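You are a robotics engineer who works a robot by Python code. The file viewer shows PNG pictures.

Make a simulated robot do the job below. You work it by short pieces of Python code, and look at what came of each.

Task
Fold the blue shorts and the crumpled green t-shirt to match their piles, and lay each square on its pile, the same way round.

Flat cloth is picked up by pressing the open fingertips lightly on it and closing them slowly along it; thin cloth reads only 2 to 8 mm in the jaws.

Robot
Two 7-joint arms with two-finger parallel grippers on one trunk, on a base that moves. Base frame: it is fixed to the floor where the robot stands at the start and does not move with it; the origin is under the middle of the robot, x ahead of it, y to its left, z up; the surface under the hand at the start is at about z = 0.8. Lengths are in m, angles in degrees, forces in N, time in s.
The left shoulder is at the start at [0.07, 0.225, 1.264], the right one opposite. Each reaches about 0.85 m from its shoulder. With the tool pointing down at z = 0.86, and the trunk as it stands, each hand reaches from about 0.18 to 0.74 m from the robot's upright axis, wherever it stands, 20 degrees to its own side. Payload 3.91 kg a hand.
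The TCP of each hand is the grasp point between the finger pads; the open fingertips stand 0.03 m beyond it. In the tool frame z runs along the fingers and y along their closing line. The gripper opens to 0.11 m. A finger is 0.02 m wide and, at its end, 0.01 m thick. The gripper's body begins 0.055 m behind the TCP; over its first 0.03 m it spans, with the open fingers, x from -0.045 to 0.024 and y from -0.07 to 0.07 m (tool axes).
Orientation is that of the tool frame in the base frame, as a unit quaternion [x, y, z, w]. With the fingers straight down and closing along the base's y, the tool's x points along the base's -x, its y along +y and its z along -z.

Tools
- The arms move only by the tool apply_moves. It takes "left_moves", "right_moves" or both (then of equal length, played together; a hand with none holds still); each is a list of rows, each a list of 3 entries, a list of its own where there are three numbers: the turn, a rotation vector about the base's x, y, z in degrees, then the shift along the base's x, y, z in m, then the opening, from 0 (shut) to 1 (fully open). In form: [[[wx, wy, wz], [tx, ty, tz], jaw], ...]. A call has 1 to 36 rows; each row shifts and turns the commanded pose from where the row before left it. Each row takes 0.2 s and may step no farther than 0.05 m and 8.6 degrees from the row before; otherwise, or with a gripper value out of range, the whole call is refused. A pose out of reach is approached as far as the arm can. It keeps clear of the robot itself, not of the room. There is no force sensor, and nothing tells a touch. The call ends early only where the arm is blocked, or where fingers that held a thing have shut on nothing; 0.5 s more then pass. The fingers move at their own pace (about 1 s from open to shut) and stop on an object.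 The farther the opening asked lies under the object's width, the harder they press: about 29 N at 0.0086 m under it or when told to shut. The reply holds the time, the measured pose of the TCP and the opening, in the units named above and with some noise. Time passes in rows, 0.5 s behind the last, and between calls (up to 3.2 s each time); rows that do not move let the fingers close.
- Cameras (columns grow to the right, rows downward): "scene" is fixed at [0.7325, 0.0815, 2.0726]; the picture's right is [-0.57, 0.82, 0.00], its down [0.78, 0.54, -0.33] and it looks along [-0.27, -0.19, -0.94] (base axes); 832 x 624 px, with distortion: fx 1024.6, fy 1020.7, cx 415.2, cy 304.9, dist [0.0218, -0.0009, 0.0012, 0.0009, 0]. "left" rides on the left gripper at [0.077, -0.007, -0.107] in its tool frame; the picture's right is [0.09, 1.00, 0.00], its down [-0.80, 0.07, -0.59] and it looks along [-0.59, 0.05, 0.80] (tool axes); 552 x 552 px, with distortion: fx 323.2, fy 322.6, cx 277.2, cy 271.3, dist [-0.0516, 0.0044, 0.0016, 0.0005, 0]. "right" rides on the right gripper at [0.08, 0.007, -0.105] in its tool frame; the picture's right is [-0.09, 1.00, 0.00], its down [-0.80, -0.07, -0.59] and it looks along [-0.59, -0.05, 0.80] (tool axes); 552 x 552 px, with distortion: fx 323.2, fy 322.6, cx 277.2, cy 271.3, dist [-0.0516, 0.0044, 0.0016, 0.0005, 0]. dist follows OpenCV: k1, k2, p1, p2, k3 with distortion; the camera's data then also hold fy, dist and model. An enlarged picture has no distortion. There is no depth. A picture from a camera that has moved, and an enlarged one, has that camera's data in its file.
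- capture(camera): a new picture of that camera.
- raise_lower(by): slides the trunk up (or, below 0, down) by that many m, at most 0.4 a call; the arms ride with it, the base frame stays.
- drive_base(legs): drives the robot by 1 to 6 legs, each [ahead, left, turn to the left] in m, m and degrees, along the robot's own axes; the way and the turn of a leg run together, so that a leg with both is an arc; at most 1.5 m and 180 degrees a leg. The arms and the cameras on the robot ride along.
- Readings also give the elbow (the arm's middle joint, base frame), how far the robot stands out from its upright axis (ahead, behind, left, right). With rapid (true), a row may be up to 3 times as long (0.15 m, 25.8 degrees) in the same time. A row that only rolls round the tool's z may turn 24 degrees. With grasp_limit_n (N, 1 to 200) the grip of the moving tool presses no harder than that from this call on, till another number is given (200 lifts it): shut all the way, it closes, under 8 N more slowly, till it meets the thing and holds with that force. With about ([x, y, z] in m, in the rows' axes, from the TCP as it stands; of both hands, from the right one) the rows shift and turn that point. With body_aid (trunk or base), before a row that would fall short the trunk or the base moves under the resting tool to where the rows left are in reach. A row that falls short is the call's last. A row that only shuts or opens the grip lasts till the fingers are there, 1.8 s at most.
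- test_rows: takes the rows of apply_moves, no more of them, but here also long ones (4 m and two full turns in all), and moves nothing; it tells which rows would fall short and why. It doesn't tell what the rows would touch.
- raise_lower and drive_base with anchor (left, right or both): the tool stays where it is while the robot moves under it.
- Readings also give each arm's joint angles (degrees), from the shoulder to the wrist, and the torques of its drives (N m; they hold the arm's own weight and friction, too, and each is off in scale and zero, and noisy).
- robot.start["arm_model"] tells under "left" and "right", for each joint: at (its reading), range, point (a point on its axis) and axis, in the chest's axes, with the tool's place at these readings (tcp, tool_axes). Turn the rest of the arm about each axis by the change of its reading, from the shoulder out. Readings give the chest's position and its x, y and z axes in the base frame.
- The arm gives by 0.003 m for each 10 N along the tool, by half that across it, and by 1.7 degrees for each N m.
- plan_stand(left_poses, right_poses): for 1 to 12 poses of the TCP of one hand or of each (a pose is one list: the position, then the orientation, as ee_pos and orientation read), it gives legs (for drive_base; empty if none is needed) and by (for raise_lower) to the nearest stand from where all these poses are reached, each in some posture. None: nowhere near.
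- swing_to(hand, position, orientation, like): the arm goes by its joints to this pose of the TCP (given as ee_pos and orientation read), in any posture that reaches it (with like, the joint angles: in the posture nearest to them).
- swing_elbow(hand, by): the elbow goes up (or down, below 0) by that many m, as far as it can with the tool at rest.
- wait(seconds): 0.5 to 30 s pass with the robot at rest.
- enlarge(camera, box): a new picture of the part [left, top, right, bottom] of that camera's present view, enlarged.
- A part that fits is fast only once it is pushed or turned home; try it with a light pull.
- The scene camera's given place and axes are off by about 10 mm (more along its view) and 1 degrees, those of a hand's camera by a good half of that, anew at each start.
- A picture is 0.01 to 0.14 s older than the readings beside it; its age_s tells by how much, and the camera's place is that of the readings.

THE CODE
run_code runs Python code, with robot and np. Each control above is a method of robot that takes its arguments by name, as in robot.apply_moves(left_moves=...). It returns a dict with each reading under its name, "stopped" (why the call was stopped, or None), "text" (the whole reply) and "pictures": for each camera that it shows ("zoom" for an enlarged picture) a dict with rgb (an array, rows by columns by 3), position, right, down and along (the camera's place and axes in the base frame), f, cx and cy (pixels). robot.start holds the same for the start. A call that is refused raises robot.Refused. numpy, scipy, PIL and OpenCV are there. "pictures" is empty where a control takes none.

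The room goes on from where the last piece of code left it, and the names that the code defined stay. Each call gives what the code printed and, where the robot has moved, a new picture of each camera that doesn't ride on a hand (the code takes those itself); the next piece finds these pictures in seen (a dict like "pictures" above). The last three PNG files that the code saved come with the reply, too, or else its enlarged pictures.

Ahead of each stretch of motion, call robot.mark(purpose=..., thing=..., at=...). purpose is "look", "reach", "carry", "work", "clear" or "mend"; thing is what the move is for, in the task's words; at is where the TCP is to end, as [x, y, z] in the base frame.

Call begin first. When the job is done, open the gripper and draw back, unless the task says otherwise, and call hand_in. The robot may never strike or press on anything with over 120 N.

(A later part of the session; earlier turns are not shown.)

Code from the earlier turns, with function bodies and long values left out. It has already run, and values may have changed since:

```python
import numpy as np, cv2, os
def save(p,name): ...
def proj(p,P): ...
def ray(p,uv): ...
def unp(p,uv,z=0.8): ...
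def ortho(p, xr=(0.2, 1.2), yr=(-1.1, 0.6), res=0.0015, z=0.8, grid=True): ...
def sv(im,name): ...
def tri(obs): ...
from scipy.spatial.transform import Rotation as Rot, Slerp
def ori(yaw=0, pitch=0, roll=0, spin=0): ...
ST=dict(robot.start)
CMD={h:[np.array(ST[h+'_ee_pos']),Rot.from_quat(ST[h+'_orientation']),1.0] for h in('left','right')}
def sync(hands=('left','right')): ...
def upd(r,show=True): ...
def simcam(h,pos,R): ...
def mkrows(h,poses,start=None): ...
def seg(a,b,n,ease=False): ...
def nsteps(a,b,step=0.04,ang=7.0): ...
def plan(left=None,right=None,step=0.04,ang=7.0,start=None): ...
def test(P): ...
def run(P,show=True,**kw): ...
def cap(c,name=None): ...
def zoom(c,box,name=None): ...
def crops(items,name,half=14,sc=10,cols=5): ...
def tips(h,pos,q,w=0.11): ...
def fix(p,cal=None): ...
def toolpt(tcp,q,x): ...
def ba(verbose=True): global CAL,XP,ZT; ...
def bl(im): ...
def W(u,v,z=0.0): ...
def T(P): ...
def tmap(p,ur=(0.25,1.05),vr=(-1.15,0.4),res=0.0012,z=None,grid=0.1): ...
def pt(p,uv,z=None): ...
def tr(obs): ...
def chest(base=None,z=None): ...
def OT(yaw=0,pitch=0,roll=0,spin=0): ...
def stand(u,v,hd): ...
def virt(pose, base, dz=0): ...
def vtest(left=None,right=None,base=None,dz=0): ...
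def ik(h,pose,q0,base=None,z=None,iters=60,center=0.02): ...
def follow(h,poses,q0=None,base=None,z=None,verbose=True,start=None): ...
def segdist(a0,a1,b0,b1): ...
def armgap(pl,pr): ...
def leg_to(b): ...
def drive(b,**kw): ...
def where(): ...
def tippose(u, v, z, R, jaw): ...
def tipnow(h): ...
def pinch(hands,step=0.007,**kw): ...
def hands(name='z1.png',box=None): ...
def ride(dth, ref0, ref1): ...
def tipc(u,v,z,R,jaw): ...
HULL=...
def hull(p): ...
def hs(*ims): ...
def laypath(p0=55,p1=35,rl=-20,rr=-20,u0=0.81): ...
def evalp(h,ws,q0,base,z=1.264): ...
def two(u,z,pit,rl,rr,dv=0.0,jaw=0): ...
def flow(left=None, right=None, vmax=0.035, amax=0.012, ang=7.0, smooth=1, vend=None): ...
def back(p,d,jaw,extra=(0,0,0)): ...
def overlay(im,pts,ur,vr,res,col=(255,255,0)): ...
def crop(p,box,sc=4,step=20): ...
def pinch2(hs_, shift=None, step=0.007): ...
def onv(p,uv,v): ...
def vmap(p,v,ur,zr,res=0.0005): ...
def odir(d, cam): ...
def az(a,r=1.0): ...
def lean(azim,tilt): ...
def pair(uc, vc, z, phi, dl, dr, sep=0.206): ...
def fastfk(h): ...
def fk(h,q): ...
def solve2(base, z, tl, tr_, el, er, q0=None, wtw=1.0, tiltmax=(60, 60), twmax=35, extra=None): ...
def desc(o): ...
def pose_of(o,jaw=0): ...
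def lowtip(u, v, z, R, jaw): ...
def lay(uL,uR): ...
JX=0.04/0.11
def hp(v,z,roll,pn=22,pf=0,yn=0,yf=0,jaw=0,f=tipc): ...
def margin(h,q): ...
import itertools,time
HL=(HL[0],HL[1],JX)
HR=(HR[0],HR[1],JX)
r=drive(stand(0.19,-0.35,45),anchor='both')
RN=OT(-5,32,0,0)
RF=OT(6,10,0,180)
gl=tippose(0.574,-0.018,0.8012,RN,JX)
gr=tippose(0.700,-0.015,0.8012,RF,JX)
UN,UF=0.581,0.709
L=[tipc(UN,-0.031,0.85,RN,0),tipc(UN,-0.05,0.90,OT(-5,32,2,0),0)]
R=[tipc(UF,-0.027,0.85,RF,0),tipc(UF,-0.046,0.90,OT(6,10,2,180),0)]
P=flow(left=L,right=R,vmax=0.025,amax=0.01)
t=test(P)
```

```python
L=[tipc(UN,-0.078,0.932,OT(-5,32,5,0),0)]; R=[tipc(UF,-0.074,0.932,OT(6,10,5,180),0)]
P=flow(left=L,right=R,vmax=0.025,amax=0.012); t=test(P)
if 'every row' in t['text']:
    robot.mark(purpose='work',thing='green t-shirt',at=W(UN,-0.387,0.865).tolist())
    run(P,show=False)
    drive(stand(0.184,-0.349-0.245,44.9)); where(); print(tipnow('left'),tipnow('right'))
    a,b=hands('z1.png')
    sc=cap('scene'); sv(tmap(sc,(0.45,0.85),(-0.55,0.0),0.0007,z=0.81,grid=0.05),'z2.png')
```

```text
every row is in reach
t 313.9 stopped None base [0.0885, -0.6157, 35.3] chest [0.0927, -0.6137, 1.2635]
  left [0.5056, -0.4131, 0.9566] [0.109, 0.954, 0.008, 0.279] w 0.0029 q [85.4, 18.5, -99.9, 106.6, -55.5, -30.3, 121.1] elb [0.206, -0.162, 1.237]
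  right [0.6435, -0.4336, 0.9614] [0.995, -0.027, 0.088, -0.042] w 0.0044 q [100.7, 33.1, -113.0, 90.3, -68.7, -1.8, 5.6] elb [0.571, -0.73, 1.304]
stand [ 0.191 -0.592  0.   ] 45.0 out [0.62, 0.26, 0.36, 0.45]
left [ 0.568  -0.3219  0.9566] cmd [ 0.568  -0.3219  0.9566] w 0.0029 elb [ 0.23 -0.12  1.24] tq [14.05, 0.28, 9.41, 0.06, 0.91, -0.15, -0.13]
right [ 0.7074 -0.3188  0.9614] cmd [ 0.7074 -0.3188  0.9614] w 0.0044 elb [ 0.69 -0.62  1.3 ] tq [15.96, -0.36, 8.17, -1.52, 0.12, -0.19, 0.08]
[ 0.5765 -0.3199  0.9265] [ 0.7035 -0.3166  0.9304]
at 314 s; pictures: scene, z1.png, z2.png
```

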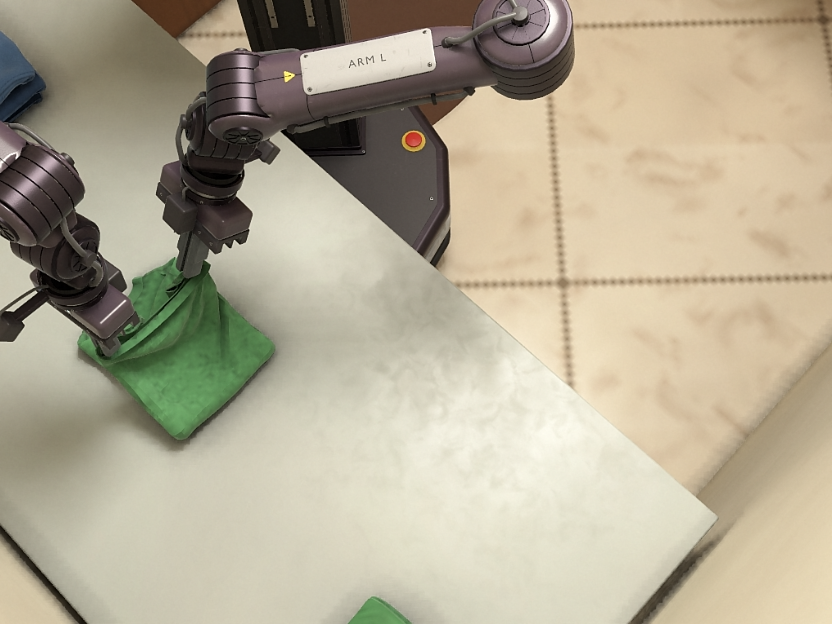

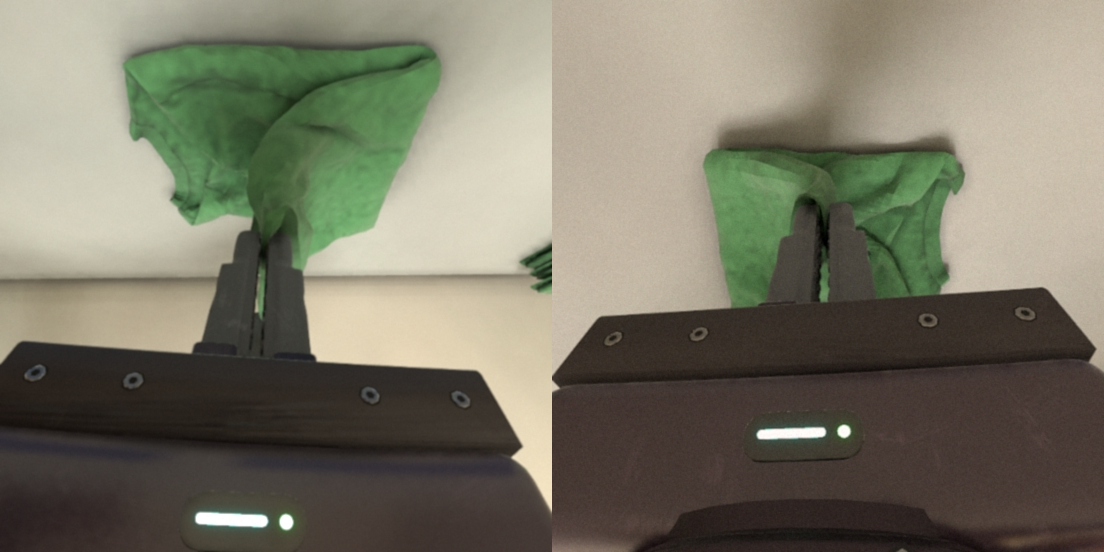

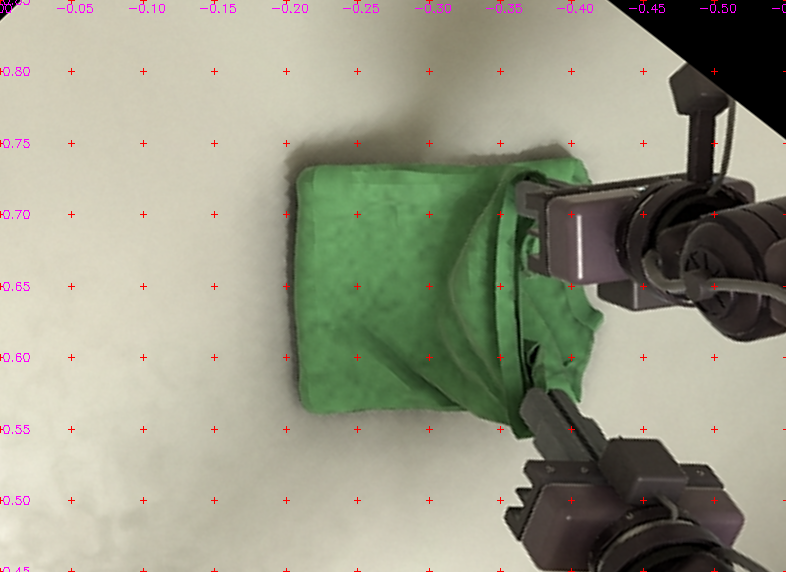

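```python
UN,UF=0.587,0.716
L=[tipc(UN-0.001,-0.360,0.885,OT(-3,32,11,0),0),tipc(UN,-0.388,0.836,OT(0,32,17,0),0)]
R=[tipc(UF-0.002,-0.357,0.887,OT(3,10,13,180),0),tipc(UF,-0.385,0.839,OT(0,10,22,180),0)]
CMD['left'][2]=0; CMD['right'][2]=0
follow('left',L); follow('right',R)
P=flow(left=L,right=R,vmax=0.022,amax=0.01,vend=0.007); t=test(P)
if 'every row' in t['text']:
    robot.mark(purpose='work',thing='green t-shirt',at=L[-1][0].tolist())
    run(P); where()
    a,b=hands('z1.png')
    Z1=zoom('scene',[50,230,330,460]); sv(tmap(Z1,(0.52,0.78),(-0.47,-0.16),0.0004,z=0.822,grid=0.02*2),'z2.png')
```

```text
left [ 0.57 -0.36  0.91] err 0.000 0.0 worst 0.000 [  79.    6. -104.  100.  -59.  -43.  130.] elb [ 0.28 -0.16  1.2 ] j5 [ 0.47 -0.37  1.14]
   left [ 0.57 -0.4   0.86] err 0.000 0.0 worst 0.000 [  72.   -5. -107.   89.  -64.  -53.  138.] elb [ 0.31 -0.22  1.16] j5 [ 0.48 -0.43  1.08]
   right [ 0.71 -0.36  0.92] err 0.000 0.0 worst 0.000 [  95.   47. -115.  100.  -56.  -11.    3.] elb [ 0.7  -0.69  1.28] j5 [ 0.68 -0.42  1.17]
   right [ 0.71 -0.4   0.87] err 0.000 0.0 worst 0.000 [  88.   57. -118.  105.  -38.  -17.   -6.] elb [ 0.69 -0.75  1.25] j5 [ 0.69 -0.5   1.11]
every row is in reach
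t 316.4 stopped None base [0.0886, -0.6156, 35.3] chest [0.0929, -0.6148, 1.2635]
  left [0.4967, -0.4871, 0.8604] [0.041, 0.951, 0.117, 0.283] w 0.0027 q [72.5, -4.7, -107.8, 90.6, -64.2, -52.7, 139.2] elb [0.269, -0.264, 1.168]
  right [0.634, -0.5103, 0.8669] [0.976, -0.066, 0.1, -0.181] w 0.0042 q [88.4, 57.3, -118.4, 105.8, -38.5, -18.0, -5.7] elb [0.56, -0.854, 1.249]
left [ 0.5718 -0.3963  0.8604] cmd [ 0.5718 -0.3968  0.8603] w 0.0027 elb [ 0.31 -0.21  1.17] tq [11.96, -2.33, 8.26, 2.21, 0.25, -0.59, 0.02]
right [ 0.711  -0.396   0.8669] cmd [ 0.7112 -0.3962  0.8664] w 0.0042 elb [ 0.7  -0.75  1.25] tq [13.0, 0.89, 7.94, 0.84, 0.56, -0.24, 0.09]
at 316 s; pictures: scene, z1.png, z2.png
```

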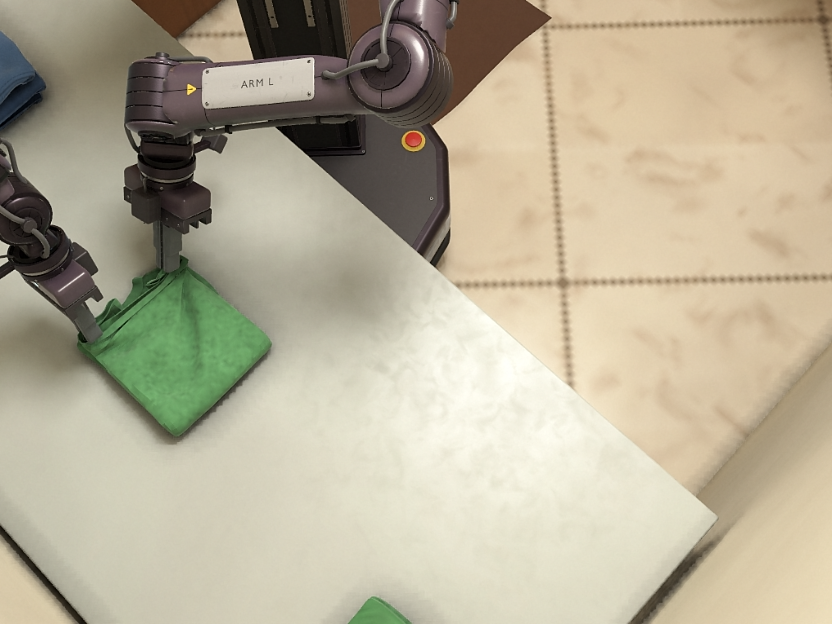

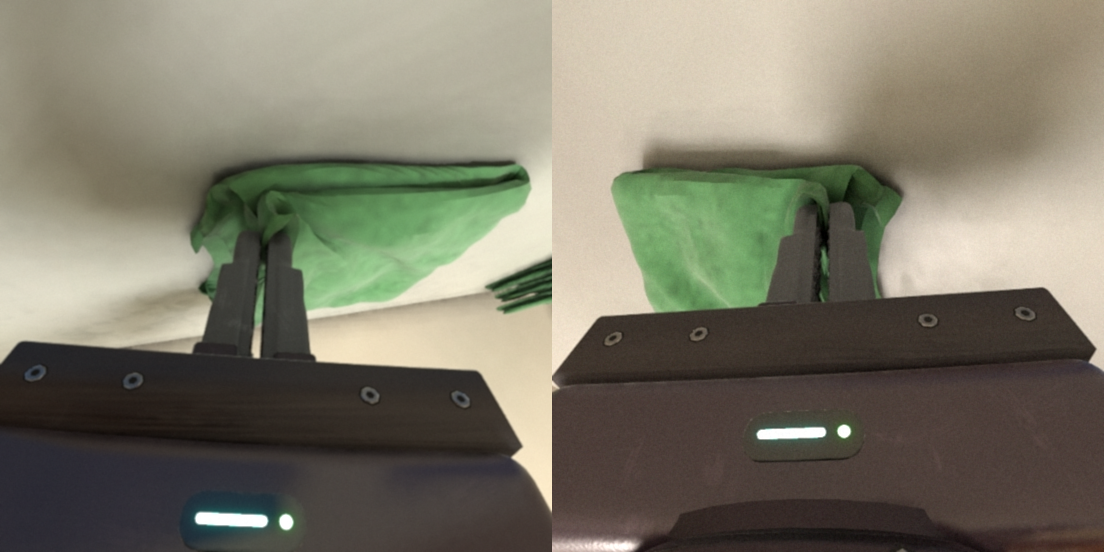

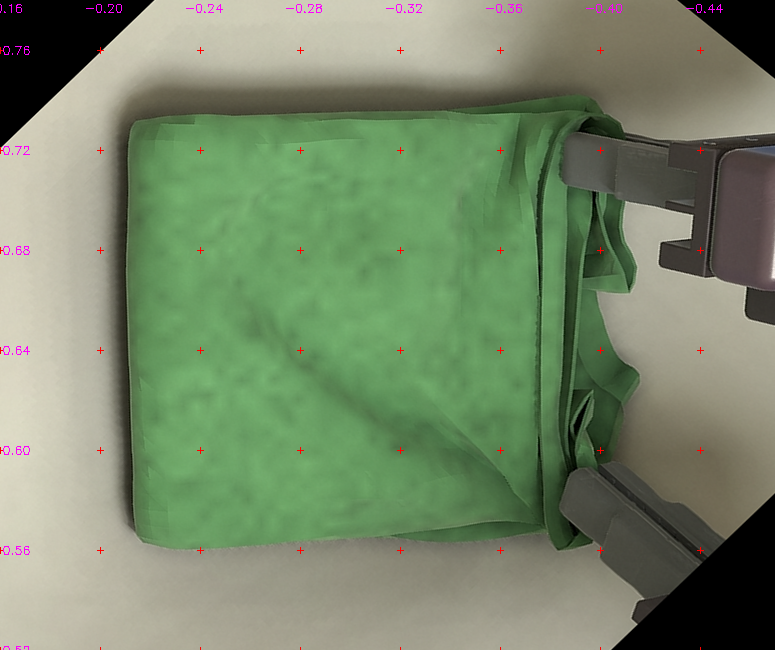

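```python
l0=tuple(CMD['left']); r0=tuple(CMD['right'])
def sh(p,d,j): return (p[0]+W(*d),p[1],j)
JP=0.05/0.11
RN=OT(-4,32,-6,0); RF=OT(4,12,-6,180)
HL=tippose(0.583,-0.222,0.875,RN,JP); HR=tippose(0.700,-0.220,0.875,RF,JP)
gl=tippose(0.583,-0.222,0.803,RN,JP); gr=tippose(0.700,-0.220,0.803,RF,JP)
L=[sh(l0,(0,-0.024,0.006),0.2),sh(l0,(0,-0.028,0.04),0.25),tipc(0.588,-0.34,0.905,OT(-2,32,7,0),JP),HL]
R=[sh(r0,(0,-0.024,0.006),0.2),sh(r0,(0,-0.028,0.04),0.25),tipc(0.714,-0.338,0.905,OT(2,11,9,180),JP),HR]
follow('left',L+[gl]); follow('right',R+[gr])
l1,r1=sh(l0,(0,-0.008,0),0.2),sh(r0,(0,-0.008,0),0.2)
CMD['left'],CMD['right']=list(l1),list(r1); P=flow(left=L,right=R,vmax=0.035,amax=0.01,vend=0.015); CMD['left'],CMD['right']=list(l0),list(r0)
P={'left':[(l0[0],l0[1],0.12),l1]+P['left'],'right':[(r0[0],r0[1],0.12),r1]+P['right']}
t=test({'left':P['left']+[gl],'right':P['right']+[gr]})
if 'every row' in t['text']:
    robot.mark(purpose='reach',thing='green t-shirt',at=HL[0].tolist())
    run(P); where()
    a,b=hands('z1.png')
    Z1=zoom('scene',[50,230,330,460],'z2.png')
```

```text
left [ 0.57 -0.42  0.87] err 0.000 0.0 worst 0.000 [  70.   -8. -105.   88.  -68.  -55.  141.] elb [ 0.32 -0.23  1.16] j5 [ 0.49 -0.45  1.09]
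   left [ 0.57 -0.42  0.9 ] err 0.000 0.0 worst 0.000 [  70.   -9. -100.   90.  -78.  -55.  146.] elb [ 0.32 -0.23  1.16] j5 [ 0.49 -0.46  1.12]
   left [ 0.57 -0.34  0.93] err 0.000 0.0 worst 0.000 [ 76.  14. -96. 102. -59. -40. 122.] elb [ 0.25 -0.14  1.19] j5 [ 0.46 -0.33  1.16]
   left [ 0.58 -0.22  0.91] err 0.000 0.0 worst 0.000 [ 76.  30. -96.  90. -44. -10.  92.] elb [ 0.17 -0.11  1.19] j5 [ 0.44 -0.17  1.13]
   left [ 0.58 -0.22  0.83] err 0.000 0.0 worst 0.000 [ 69.  27. -99.  82. -36. -10.  85.] elb [ 0.18 -0.12  1.16] j5 [ 0.44 -0.17  1.05]
   right [ 0.71 -0.42  0.87] err 0.000 0.0 worst 0.000 [  89.   62. -119.  108.  -38.  -18.   -9.] elb [ 0.69 -0.77  1.25] j5 [ 0.69 -0.52  1.11]
   right [ 0.71 -0.42  0.91] err 0.000 0.0 worst 0.000 [  92.   65. -116.  112.  -44.  -17.   -7.] elb [ 0.69 -0.79  1.26] j5 [ 0.69 -0.52  1.15]
   right [ 0.71 -0.34  0.93] err 0.000 0.0 worst 0.000 [  95.   40. -111.   95.  -65.  -10.    7.] elb [ 0.7  -0.66  1.28] j5 [ 0.67 -0.38  1.19]
   right [ 0.7  -0.22  0.91] err 0.000 0.0 worst 0.000 [  87.   -4. -118.   35.  -76.    8.   -6.] elb [ 0.58 -0.46  1.24] j5 [ 0.64 -0.19  1.16]
   right [ 0.7  -0.22  0.83] err 0.000 0.1 worst 0.000 [  76.  -15. -130.   14.  -69.   17.   -9.] elb [ 0.53 -0.44  1.18] j5 [ 0.62 -0.19  1.08]
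every row is in reach
t 320.7 stopped None base [0.0886, -0.6156, 35.3] chest [0.0926, -0.6118, 1.2628]
  left [0.5301, -0.3111, 0.9053] [0.128, 0.951, -0.086, 0.267] w 0.0498 q [79.1, 30.2, -100.4, 91.9, -41.3, -8.6, 94.8] elb [0.151, -0.13, 1.209]
  right [0.6558, -0.3319, 0.9062] [0.992, -0.053, 0.103, 0.057] w 0.05 q [89.1, -2.8, -119.0, 40.1, -75.2, 8.6, -2.7] elb [0.499, -0.5591, 1.249]
left [ 0.575  -0.2172  0.9053] cmd [ 0.5751 -0.2183  0.9051] w 0.0498 elb [ 0.17 -0.1   1.21] tq [16.72, -0.78, 9.91, 1.04, 1.0, 0.07, 0.07]
right [ 0.7024 -0.2165  0.9062] cmd [ 0.7024 -0.2167  0.9061] w 0.05 elb [ 0.59 -0.47  1.25] tq [19.05, -0.36, 4.2, -3.52, -0.3, -0.22, -0.01]
at 321 s; pictures: scene, z1.png, z2.png
```

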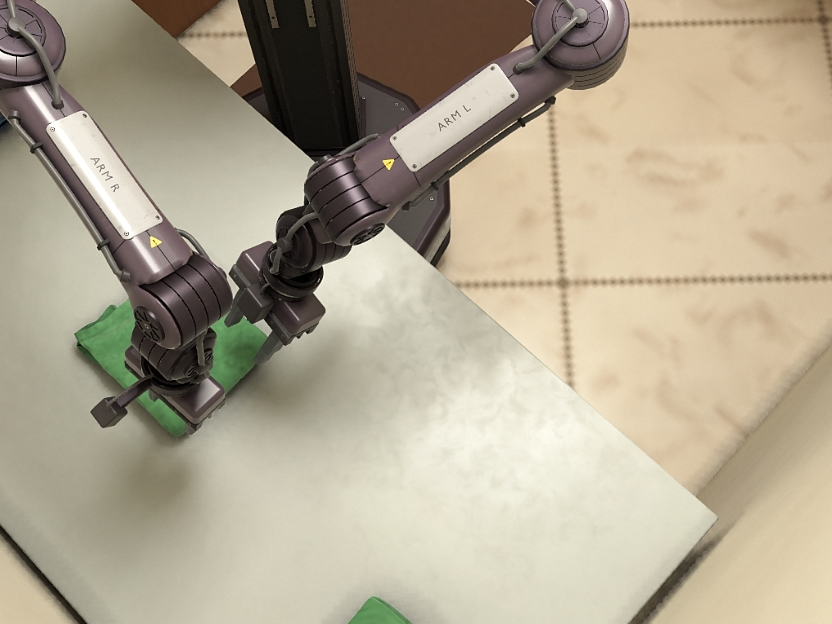

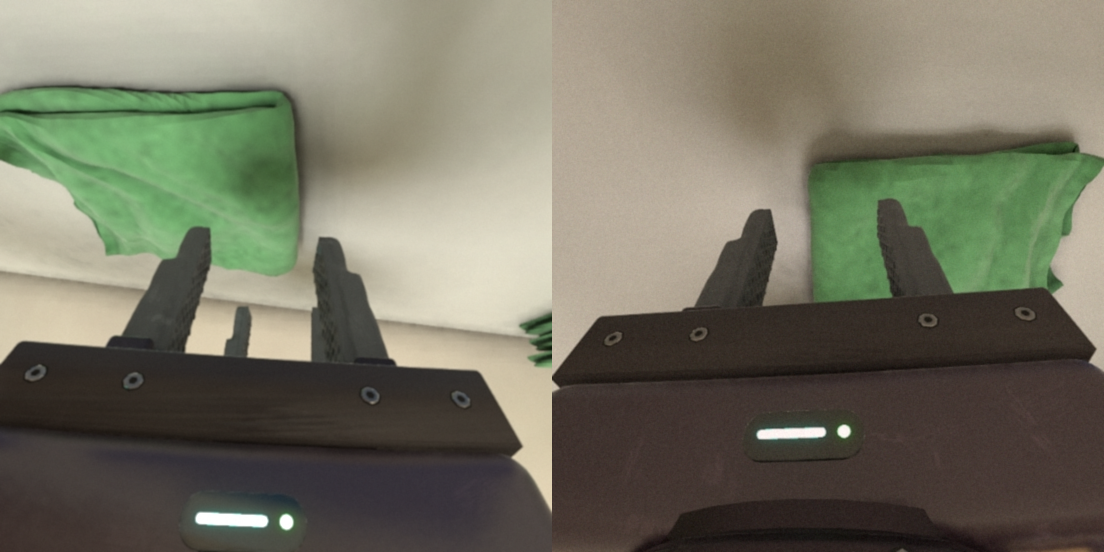

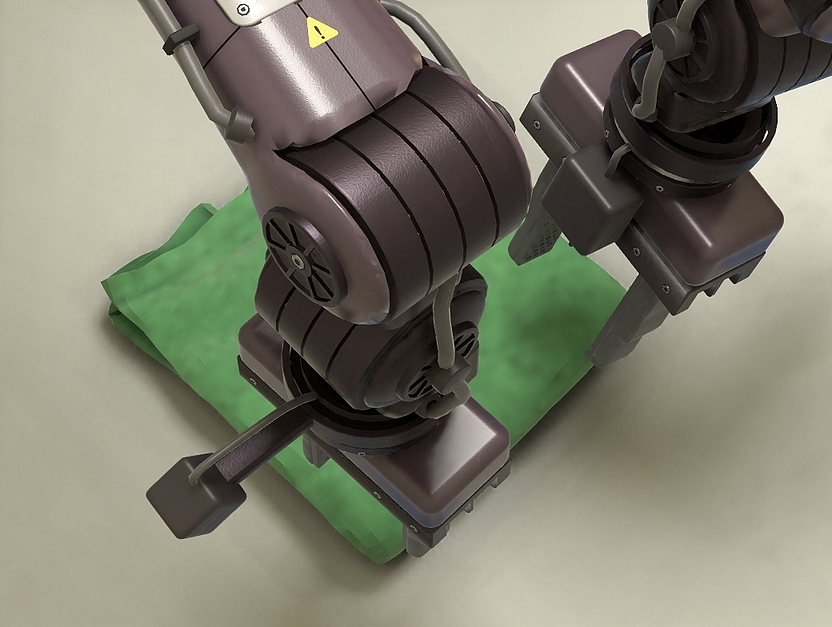

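```python
sv(hs(tmap(a,(0.52,0.78),(-0.44,-0.16),0.0005,z=0.818,grid=0.02*2),tmap(b,(0.52,0.78),(-0.44,-0.16),0.0005,z=0.818,grid=0.04)),'z1.png')
print(HULL.round(3).tolist())
res=[]
for (vb,hd),pf,ro in itertools.product([(-0.592,45),(-0.54,45),(-0.50,45),(-0.55,55),(-0.50,55),(-0.56,65),(-0.51,65)],[-12,-6,0,6],[-5]):
    B=stand(0.19,vb,hd)
    kl=[tippose(0.598,-0.225,0.803,OT(0,pf+22,ro,0),0),tipc(0.603,-0.30,0.98,OT(-10,pf+18,0,0),0)]
    kr=[tippose(0.712,-0.225,0.803,OT(0,pf,ro,180),0),tipc(0.712,-0.30,0.98,OT(-10,pf,0,180),0)]
    fl=follow('left',kl,base=B,z=1.265,verbose=False); fr=follow('right',kr,base=B,z=1.265,q0=np.array([88,20,-121,70,-58,10,2.]),verbose=False)
    ml=[margin('left',x[0]) for x in fl]; mr=[margin('right',x[0]) for x in fr]
    print(vb,hd,pf,np.round(ml),np.round(mr),fr[0][0].round(),'OK' if 'every' in vtest(kl[:1],kr[:1],B) else 'no')
```

```text
[[-0.045, -0.07, -0.055], [-0.045, -0.07, -0.085], [-0.045, 0.07, -0.055], [-0.045, 0.07, -0.085], [0.024, -0.07, -0.055], [0.024, -0.07, -0.085], [0.024, 0.07, -0.055], [0.024, 0.07, -0.085], [0.062, -0.028, -0.09], [0.062, -0.028, -0.13], [0.062, 0.028, -0.09], [0.062, 0.028, -0.13], [0.102, -0.028, -0.09], [0.102, -0.028, -0.13], [0.102, 0.028, -0.09], [0.102, 0.028, -0.13], [-0.055, -0.07, -0.12], [-0.055, 0.07, -0.12], [0.055, -0.07, -0.12], [0.055, 0.07, -0.12]]
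-0.592 45 -12 [25.  4.] [ 2. 11.] [  82.   -5. -145.   27.  -49.   53.    8.] no
-0.592 45 -6 [31.  8.] [1. 2.] [  77.  -11. -145.   16.  -58.   50.    1.] no
-0.592 45 0 [38. 13.] [ -2. -11.] [  76.  -13. -145.   13.  -61.   44.   -1.] no
-0.592 45 6 [44. 18.] [1. 2.] [  77.  -13. -145.   16.  -61.   37.    1.] OK
-0.54 45 -12 [24.  2.] [8. 2.] [  79.   -3. -137.   23.  -65.   47.  -10.] OK
-0.54 45 -6 [30.  6.] [19.  6.] [  82.    3. -127.   36.  -65.   30.   -5.] OK
-0.54 45 0 [36. 11.] [19.  6.] [  83.    4. -126.   41.  -65.   21.   -2.] OK
-0.54 45 6 [41. 15.] [20.  6.] [  84.    5. -125.   46.  -64.   14.    2.] OK
-0.5 45 -12 [22.  2.] [18.  6.] [  83.   12. -125.   45.  -66.   31.   -8.] OK
-0.5 45 -6 [28.  5.] [20.  7.] [  85.   14. -123.   53.  -64.   22.   -2.] OK
-0.5 45 0 [33.  8.] [21.  7.] [  86.   15. -123.   57.  -63.   15.    2.] OK
-0.5 45 6 [38. 13.] [21.  6.] [  87.   15. -124.   61.  -63.    8.    5.] OK
-0.55 55 -12 [7. 3.] [19.  5.] [  83.   20. -124.   46.  -65.   31.   -5.] OK
-0.55 55 -6 [15.  7.] [20.  5.] [  85.   22. -122.   54.  -64.   22.    0.] OK
-0.55 55 0 [21. 12.] [21.  5.] [  86.   22. -123.   57.  -63.   15.    4.] OK
-0.55 55 6 [27. 17.] [21.  4.] [  86.   22. -123.   60.  -63.    8.    7.] OK
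-0.5 55 -12 [6. 2.] [21.  4.] [  86.   32. -121.   63.  -63.   24.   -2.] OK
-0.5 55 -6 [13.  5.] [21.  4.] [  87.   33. -121.   68.  -63.   15.    3.] OK
-0.5 55 0 [19.  9.] [22.  3.] [  87.   33. -122.   71.  -62.    9.    6.] OK
-0.5 55 6 [24. 14.] [21.  2.] [  88.   32. -123.   74.  -63.    2.    9.] OK
-0.56 65 -12 [2. 2.] [21.  2.] [  85.   38. -121.   59.  -63.   25.   -1.] no
-0.56 65 -6 [2. 2.] [21.  2.] [  86.   39. -121.   65.  -63.   17.    4.] no
-0.56 65 0 [5. 4.] [21.  2.] [  87.   39. -122.   68.  -63.   10.    7.] OK
-0.56 65 6 [12. 10.] [21.  2.] [  88.   38. -123.   71.  -63.    4.   10.] OK
-0.51 65 -12 [2. 2.] [22.  2.] [  87.   48. -121.   72.  -62.   20.    0.] no
-0.51 65 -6 [2. 2.] [22.  2.] [  88.   49. -122.   78.  -62.   12.    5.] no
-0.51 65 0 [5. 2.] [22.  2.] [  88.   49. -123.   80.  -62.    5.    8.] OK
-0.51 65 6 [11.  5.] [22.  2.] [  89.   48. -124.   82.  -62.   -1.   11.] OK
at 321 s; pictures: scene, z1.png
```

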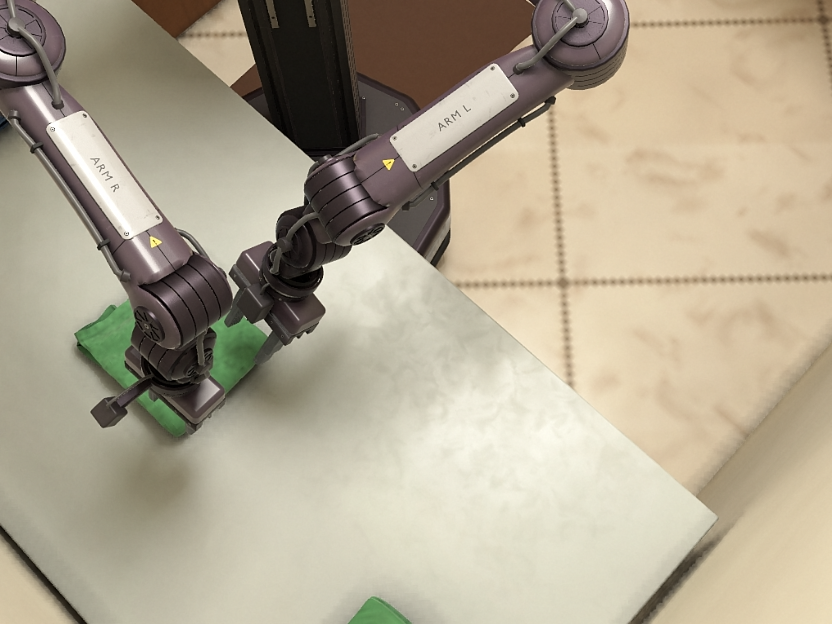

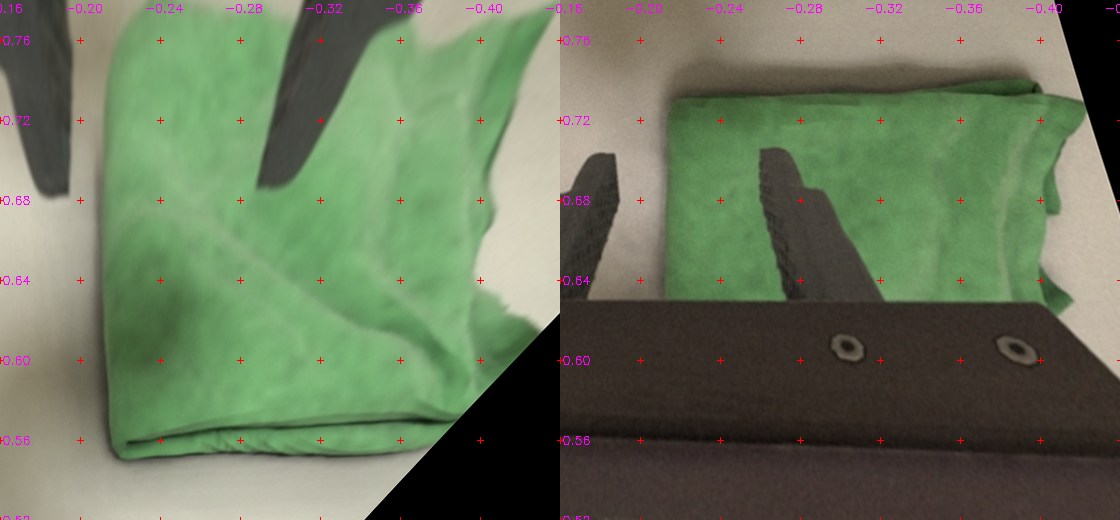

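```python
VC=0.19; dL,dR=0.0475,-0.0645
def pp(u,z,p,rl=12,rr=34,vc=None,jaw=0):
    vc=VC if vc is None else vc
    return tipc(u,vc+dL,z,OT(0,p,rl,-90),jaw),tipc(u,vc+dR,z,OT(0,p,rr,90),jaw)
for bb in [(0.19,-0.22,22),(0.19,-0.28,22),(0.15,-0.22,15),(0.19,-0.30,15),(0.19,-0.25,30),(0.19,-0.32,30)]:
    B=stand(*bb)
    keys=[pp(0.925,1.07,50),pp(0.915,1.03,50),pp(0.82,0.95,42),pp(0.722,0.875,32)]
    fl=follow('left',[k[0] for k in keys],base=B,z=1.265,q0=np.array([92,20,-115,50,-40,10,40.]),verbose=False); fr=follow('right',[k[1] for k in keys],base=B,z=1.265,q0=np.array([90,10,-110,60,-30,-10,70.]),verbose=False)
    print(bb,'mL',[round(margin('left',x[0])) for x in fl],'mR',[round(margin('right',x[0])) for x in fr],'elb',[T(x[1][3])[1].round(2).item() for x in fl],'gap',[round(armgap(x[1],y[1]),2).item() for x,y in zip(fl,fr)])
    print('    ',fl[0][0].round(),fr[0][0].round(),fl[-1][0].round(),fr[-1][0].round())
for k in keys: print(hull(k[0]).max(0).round(3),hull(k[0]).min(0).round(3),hull(k[1]).min(0).round(3),round(np.linalg.norm(hull(k[0])[:,None]-hull(k[1])[None],axis=-1).min(),3))
```

```text
(0.19, -0.22, 22) mL [27, 27, 27, 24] mR [27, 27, 30, 29] elb [0.17, 0.18, 0.24, 0.26] gap [0.12, 0.12, 0.12, 0.12]
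     [  99.   14. -120.   44.  -32.   -1.   25.] [  96.    4. -114.   51.  -27.  -12.   58.] [  93.   38. -123.   82.  -35.  -18.   25.] [  79.    6. -110.   73.  -26.  -29.   68.]
(0.19, -0.28, 22) mL [17, 21, 26, 24] mR [6, 9, 17, 17] elb [0.11, 0.13, 0.19, 0.21] gap [0.12, 0.12, 0.12, 0.12]
     [  96.   13. -122.   32.  -29.    8.   21.] [  90.  -15. -115.   21.  -28.   -2.   54.] [  92.   41. -123.   76.  -33.  -12.   18.] [  76.   -6. -108.   56.  -28.  -25.   66.]
(0.15, -0.22, 15) mL [23, 26, 26, 25] mR [0, -1, 11, 14] elb [0.16, 0.17, 0.23, 0.26] gap [0.13, 0.12, 0.12, 0.12]
     [  98.   17. -121.   38.  -32.    2.   24.] [  90.  -21. -144.   15.  -14.   14.   79.] [  92.   43. -122.   80.  -36.  -17.   25.] [  85.   -9. -124.   57.  -21.  -13.   76.]
(0.19, -0.3, 15) mL [26, 27, 26, 24] mR [2, 2, 2, 3] elb [0.13, 0.14, 0.19, 0.21] gap [0.15, 0.15, 0.13, 0.12]
     [ 100.   29. -121.   44.  -29.    4.   19.] [ 79. -21. -66.  18. -20. -21.   2.] [  93.   54. -123.   80.  -32.  -12.   14.] [ 57. -20. -73.  37. -21. -33.  16.]
(0.19, -0.25, 30) mL [-7, -2, 22, 20] mR [33, 32, 35, 35] elb [0.07, 0.08, 0.18, 0.21] gap [0.12, 0.12, 0.12, 0.12]
     [  90.  -11. -145.    8.  -20.   25.   40.] [  97.   12. -114.   56.  -28.  -16.   60.] [  93.   24. -127.   70.  -32.   -9.   24.] [  79.   12. -110.   75.  -27.  -32.   71.]
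(0.19, -0.32, 30) mL [-11, -11, 25, 30] mR [9, 11, 21, 21] elb [0.02, 0.02, 0.11, 0.15] gap [0.11, 0.11, 0.12, 0.12]
     [  88.   -6. -145.    4.  -15.   29.   39.] [  91.   -8. -114.   24.  -29.   -5.   57.] [  87.   28. -117.   59.  -34.   -4.   10.] [  77.   -2. -108.   55.  -29.  -26.   69.]
[0.913 0.312 1.225] [0.759 0.153 1.064] [ 0.761 -0.049  1.053] 0.054
[0.903 0.312 1.185] [0.749 0.153 1.024] [ 0.751 -0.049  1.013] 0.054
[0.823 0.312 1.114] [0.662 0.153 0.958] [ 0.664 -0.049  0.946] 0.054
[0.742 0.312 1.046] [0.579 0.153 0.9  ] [ 0.58  -0.049  0.886] 0.054
at 321 s; pictures: none, as the robot has not moved
```

```python
B1=stand(0.19,-0.52,45); B2=stand(0.19,-0.245,22)
RN=OT(0,16,-6,0); RF=OT(0,-6,-6,180)
gl=tippose(0.592,-0.217,0.8026,RN,JP); gr=tippose(0.720,-0.216,0.8026,RF,JP)
tl=T(gl[0]+RN.apply([0,0,0.03])); tr_=T(gr[0]+RF.apply([0,0,0.03])); print(tl,tr_)
sep=tr_[0]-tl[0]; dL=0.6475-tl[0]; dR=0.6475-tr_[0]; print(sep,dL,dR)
def unride(p,Bfrom,Bto):
    Rz=Rot.from_euler('z',Bfrom[2]-Bto[2],degrees=True)
    return (Rz.apply(np.array(p[0])-[Bto[0],Bto[1],0])+[Bfrom[0],Bfrom[1],0],Rz*p[1],p[2])
def carry(B1):
    eL,eR=[unride(p,B1,B2) for p in pp(0.83,1.095,46,vc=0.16)]
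    tL,tR=[T(p[0]+p[1].apply([0,0,0.03])) for p in (eL,eR)]
    ce=(tL+tR)/2; phe=np.degrees(np.arctan2(*(tL-tR)[[1,0]]))
    c0=np.array([(tl[0]+tr_[0])/2,-0.235,0.803])
    sL=Slerp([0,1],Rot.concatenate([RN,eL[1]])); sR=Slerp([0,1],Rot.concatenate([RF,eR[1]]))
    L,R=[],[]
    for c,s,so in [(c0+[0,-0.004,0.05],0,0.02),(c0+[0,-0.02,0.14],0.0,0.1),(c0+[-0.005,-0.005,0.225],0.1,0.24),(c0*0.7+ce*0.3,0.38,0.48),(c0*0.35+ce*0.65,0.7,0.75),(ce,1,1)]:
        c=c.copy()
        if s>0.2: c[2]=1.075+0.02*s
        e=az(180+(phe-180)*s)
        L.append(tipc(*(c+e*sep/2),sL(so),0)); R.append(tipc(*(c-e*sep/2),sR(so),0))
    return L,R
L,R=carry(B1)
fl=follow('left',[gl]+L,base=B1,z=1.265); fr=follow('right',[gr]+R,base=B1,z=1.265,q0=np.array([88,20,-121,70,-58,10,2.]))
print([round(np.linalg.norm(hull(x)[:,None]-hull(y)[None],axis=-1).min(),3) for x,y in zip([gl]+L,[gr]+R)])
print(vtest([gl]+L,[gr]+R,B1))
keys=[pp(0.83,1.095,46,vc=0.16),pp(0.925,1.07,50),pp(0.915,1.03,50),pp(0.82,0.95,42),pp(0.722,0.875,32)]
print(vtest([k[0] for k in keys],[k[1] for k in keys],B2))
```

```text
[ 0.60065136 -0.217       0.80508074] [ 0.7110493  -0.216       0.80354076]
0.11039794767824063 0.046848644736555034 -0.06354930294168559
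   left [ 0.59 -0.21  0.83] err 0.000 0.0 worst 0.000 [  74.    8. -103.   72.  -54.   -9.  105.] elb [ 0.27 -0.09  1.18] j5 [ 0.52 -0.17  1.09]
   left [ 0.59 -0.24  0.88] err 0.000 0.0 worst 0.000 [  78.    8. -100.   79.  -60.  -11.  111.] elb [ 0.27 -0.09  1.2 ] j5 [ 0.53 -0.2   1.13]
   left [ 0.59 -0.25  0.97] err 0.000 0.0 worst 0.000 [ 87.   7. -94.  87. -71. -10. 117.] elb [ 0.28 -0.09  1.25] j5 [ 0.53 -0.24  1.23]
   left [ 0.59 -0.24  1.06] err 0.000 0.0 worst 0.000 [ 99.   7. -92.  91. -79.  -6. 114.] elb [ 0.28 -0.09  1.31] j5 [ 0.51 -0.25  1.31]
   left [ 0.59 -0.12  1.11] err 0.000 0.0 worst 0.000 [108.  17. -97.  89. -77.  -5.  89.] elb [ 0.23 -0.07  1.35] j5 [ 0.5  -0.18  1.35]
   left [0.58 0.01 1.11] err 0.000 0.0 worst 0.000 [ 109.   27. -106.   86.  -63.  -12.   58.] elb [ 0.18 -0.04  1.35] j5 [ 0.47 -0.08  1.33]
   left [0.59 0.13 1.12] err 0.000 0.0 worst 0.000 [ 107.   33. -113.   75.  -44.  -12.   26.] elb [ 0.15 -0.03  1.34] j5 [0.43 0.02 1.3 ]
   right [ 0.71 -0.21  0.83] err 0.000 0.1 worst 0.000 [  82.    3. -128.   36.  -66.   31.   -7.] elb [ 0.61 -0.42  1.21] j5 [ 0.7  -0.18  1.09]
   right [ 0.71 -0.24  0.88] err 0.000 0.0 worst 0.000 [  90.   16. -120.   56.  -70.   22.   -3.] elb [ 0.65 -0.47  1.26] j5 [ 0.71 -0.21  1.14]
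   right [ 0.71 -0.26  0.97] err 0.000 0.0 worst 0.000 [ 100.   29. -113.   75.  -74.   19.    5.] elb [ 0.68 -0.53  1.3 ] j5 [ 0.72 -0.26  1.23]
   right [ 0.71 -0.25  1.06] err 0.000 0.0 worst 0.000 [ 107.   38. -106.   86.  -75.   18.   16.] elb [ 0.69 -0.58  1.33] j5 [ 0.7  -0.3   1.32]
   right [ 0.7  -0.17  1.11] err 0.000 0.0 worst 0.000 [ 107.   35. -100.   86.  -67.   10.   33.] elb [ 0.68 -0.57  1.34] j5 [ 0.68 -0.28  1.35]
   right [ 0.67 -0.08  1.11] err 0.000 0.0 worst 0.000 [101.  28. -97.  86. -53.  -9.  50.] elb [ 0.68 -0.53  1.32] j5 [ 0.64 -0.24  1.32]
   right [0.64 0.02 1.11] err 0.000 0.0 worst 0.000 [ 95.  12. -97.  74. -41. -27.  60.] elb [ 0.64 -0.45  1.29] j5 [ 0.58 -0.17  1.27]
[np.float64(0.052), np.float64(0.052), np.float64(0.053), np.float64(0.054), np.float64(0.053), np.float64(0.056), np.float64(0.053)]
every row is in reach
every row is in reach
at 321 s; pictures: scene
```

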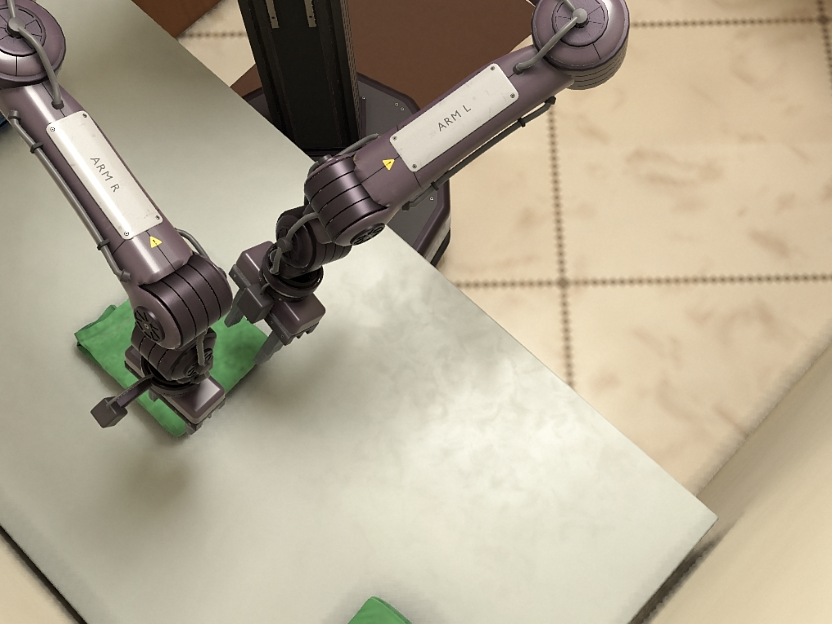

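```python
robot.mark(purpose='reach',thing='green t-shirt',at=gl[0].tolist())
r=drive(B1,anchor='both')
CMD['left'][2]=JP; CMD['right'][2]=JP
if not r['stopped']:
    P=flow(left=[(gl[0]+[0,0,0.03],RN,JP),gl],right=[(gr[0]+[0,0,0.03],RF,JP),gr],vmax=0.025,amax=0.012,vend=0.007)
    t=test(P)
    if 'every row' in t['text']:
        run(P); print(tipnow('left'),tipnow('right'))
        hands('z1.png',[120,80,420,380])
```

```text
t 322.9 stopped None base [0.1008, -0.5464, 35.3] chest [0.104, -0.5419, 1.2641]
  left [0.5311, -0.313, 0.9053] [0.129, 0.951, -0.086, 0.267] w 0.0498 q [77.6, 25.1, -100.3, 97.5, -42.2, -17.1, 101.9] elb [0.185, -0.074, 1.201]
  right [0.6564, -0.3344, 0.9063] [0.992, -0.055, 0.102, 0.057] w 0.05 q [93.2, 15.1, -116.5, 69.0, -74.1, 0.3, 6.6] elb [0.561, -0.567, 1.272]
stand [ 0.192 -0.522  0.   ] 45.0 out [0.64, 0.26, 0.4, 0.37]
every row is in reach
t 324.8 stopped None base [0.1008, -0.5464, 35.3] chest [0.103, -0.5421, 1.2643]
  left [0.5481, -0.3107, 0.8362] [0.09, 0.985, -0.067, 0.134] w 0.05 q [74.4, 8.9, -101.7, 73.2, -54.4, -9.5, 105.2] elb [0.244, -0.133, 1.18]
  right [0.6687, -0.3286, 0.835] [0.994, -0.081, -0.057, 0.049] w 0.05 q [80.7, 4.1, -120.2, 33.3, -71.6, 24.2, -12.0] elb [0.529, -0.521, 1.206]
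[ 0.5922 -0.2172  0.8051] [ 0.7204 -0.2143  0.8044]
at 325 s; pictures: scene, z1.png
```

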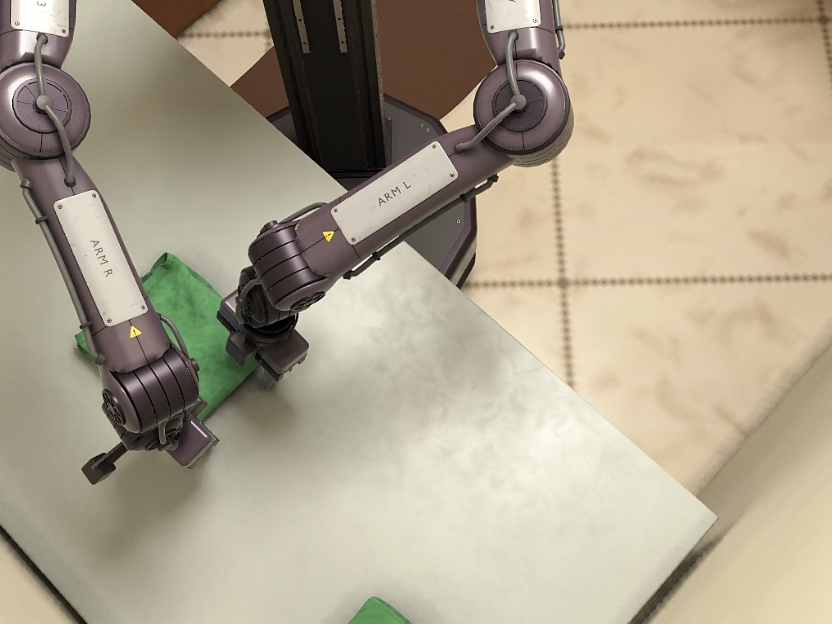

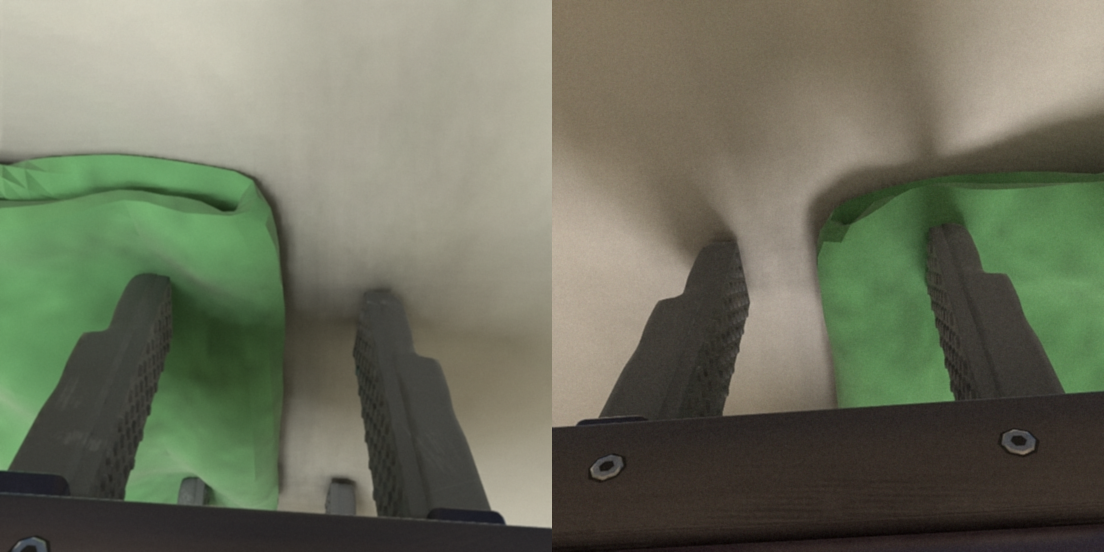

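```python
robot.mark(purpose='carry',thing='green t-shirt',at=gl[0].tolist())
pinch2(['left','right'],shift={'left':(0,-0.014,0),'right':(0,-0.014,0)}); where()
print(tipnow('left'),tipnow('right'))
a,b=hands('z1.png',[120,80,420,380])
```

```text
left [ 0.5931 -0.2268  0.838 ] cmd [ 0.5924 -0.2279  0.8338] w 0.0086 elb [ 0.27 -0.09  1.18] tq [12.23, -2.16, 5.93, 1.33, 0.22, 0.44, -0.06]
right [ 0.7141 -0.224   0.8371] cmd [ 0.7142 -0.2269  0.8332] w 0.008 elb [ 0.63 -0.44  1.21] tq [14.68, 1.47, 2.55, -1.89, -0.4, -0.47, 0.1]
[ 0.5929 -0.23    0.8068] [ 0.7201 -0.2272  0.8065]
at 332 s; pictures: scene, z1.png
```

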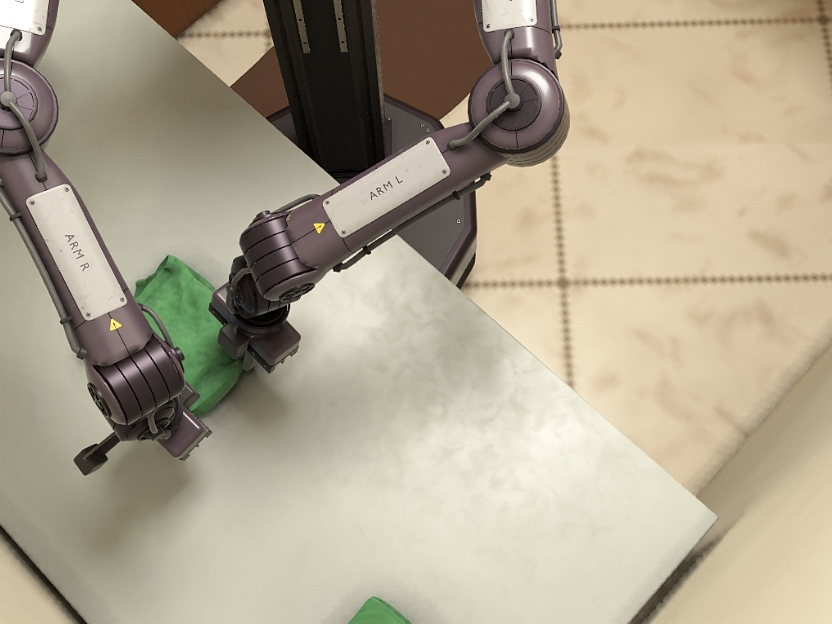

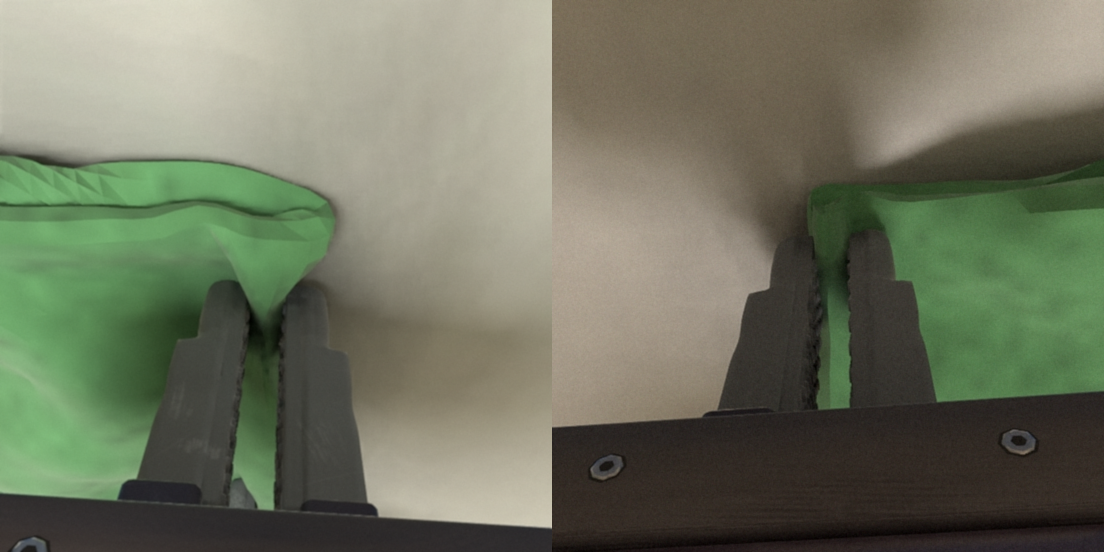

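```python
c=ST['robot x, y, heading']; B1=list(c)
L,R=carry(B1)
P=flow(left=L[:2],right=R[:2],vmax=0.025,amax=0.008,vend=0.012); t=test(P)
if 'every row' in t['text']:
    robot.mark(purpose='carry',thing='green t-shirt',at=W(0.71,0.237,0.90).tolist())
    run(P); where()
    a,b=hands('z1.png')
    Z1=zoom('scene',[50,230,330,460],'z2.png')
```

```text
every row is in reach
t 334.7 stopped None base [0.1008, -0.5464, 35.3] chest [0.1047, -0.5425, 1.265]
  left [0.5403, -0.3493, 0.9711] [0.141, 0.98, -0.017, 0.139] w 0.0068 q [88.3, 7.0, -94.8, 88.1, -70.7, -9.8, 117.9] elb [0.26, -0.134, 1.255]
  right [0.6606, -0.3724, 0.9731] [0.991, -0.123, -0.049, -0.005] w 0.0074 q [100.9, 30.0, -113.7, 76.6, -73.7, 18.8, 6.2] elb [0.58, -0.644, 1.308]
left [ 0.5915 -0.2532  0.9711] cmd [ 0.5923 -0.2541  0.9718] w 0.0068 elb [ 0.28 -0.09  1.25] tq [16.23, -0.09, 9.62, 0.5, 0.34, 0.1, -0.11]
right [ 0.714  -0.2556  0.9731] cmd [ 0.714  -0.2552  0.9729] w 0.0074 elb [ 0.68 -0.54  1.31] tq [16.99, 0.16, 7.71, -2.4, -0.03, -0.14, 0.12]
at 335 s; pictures: scene, z1.png, z2.png
```

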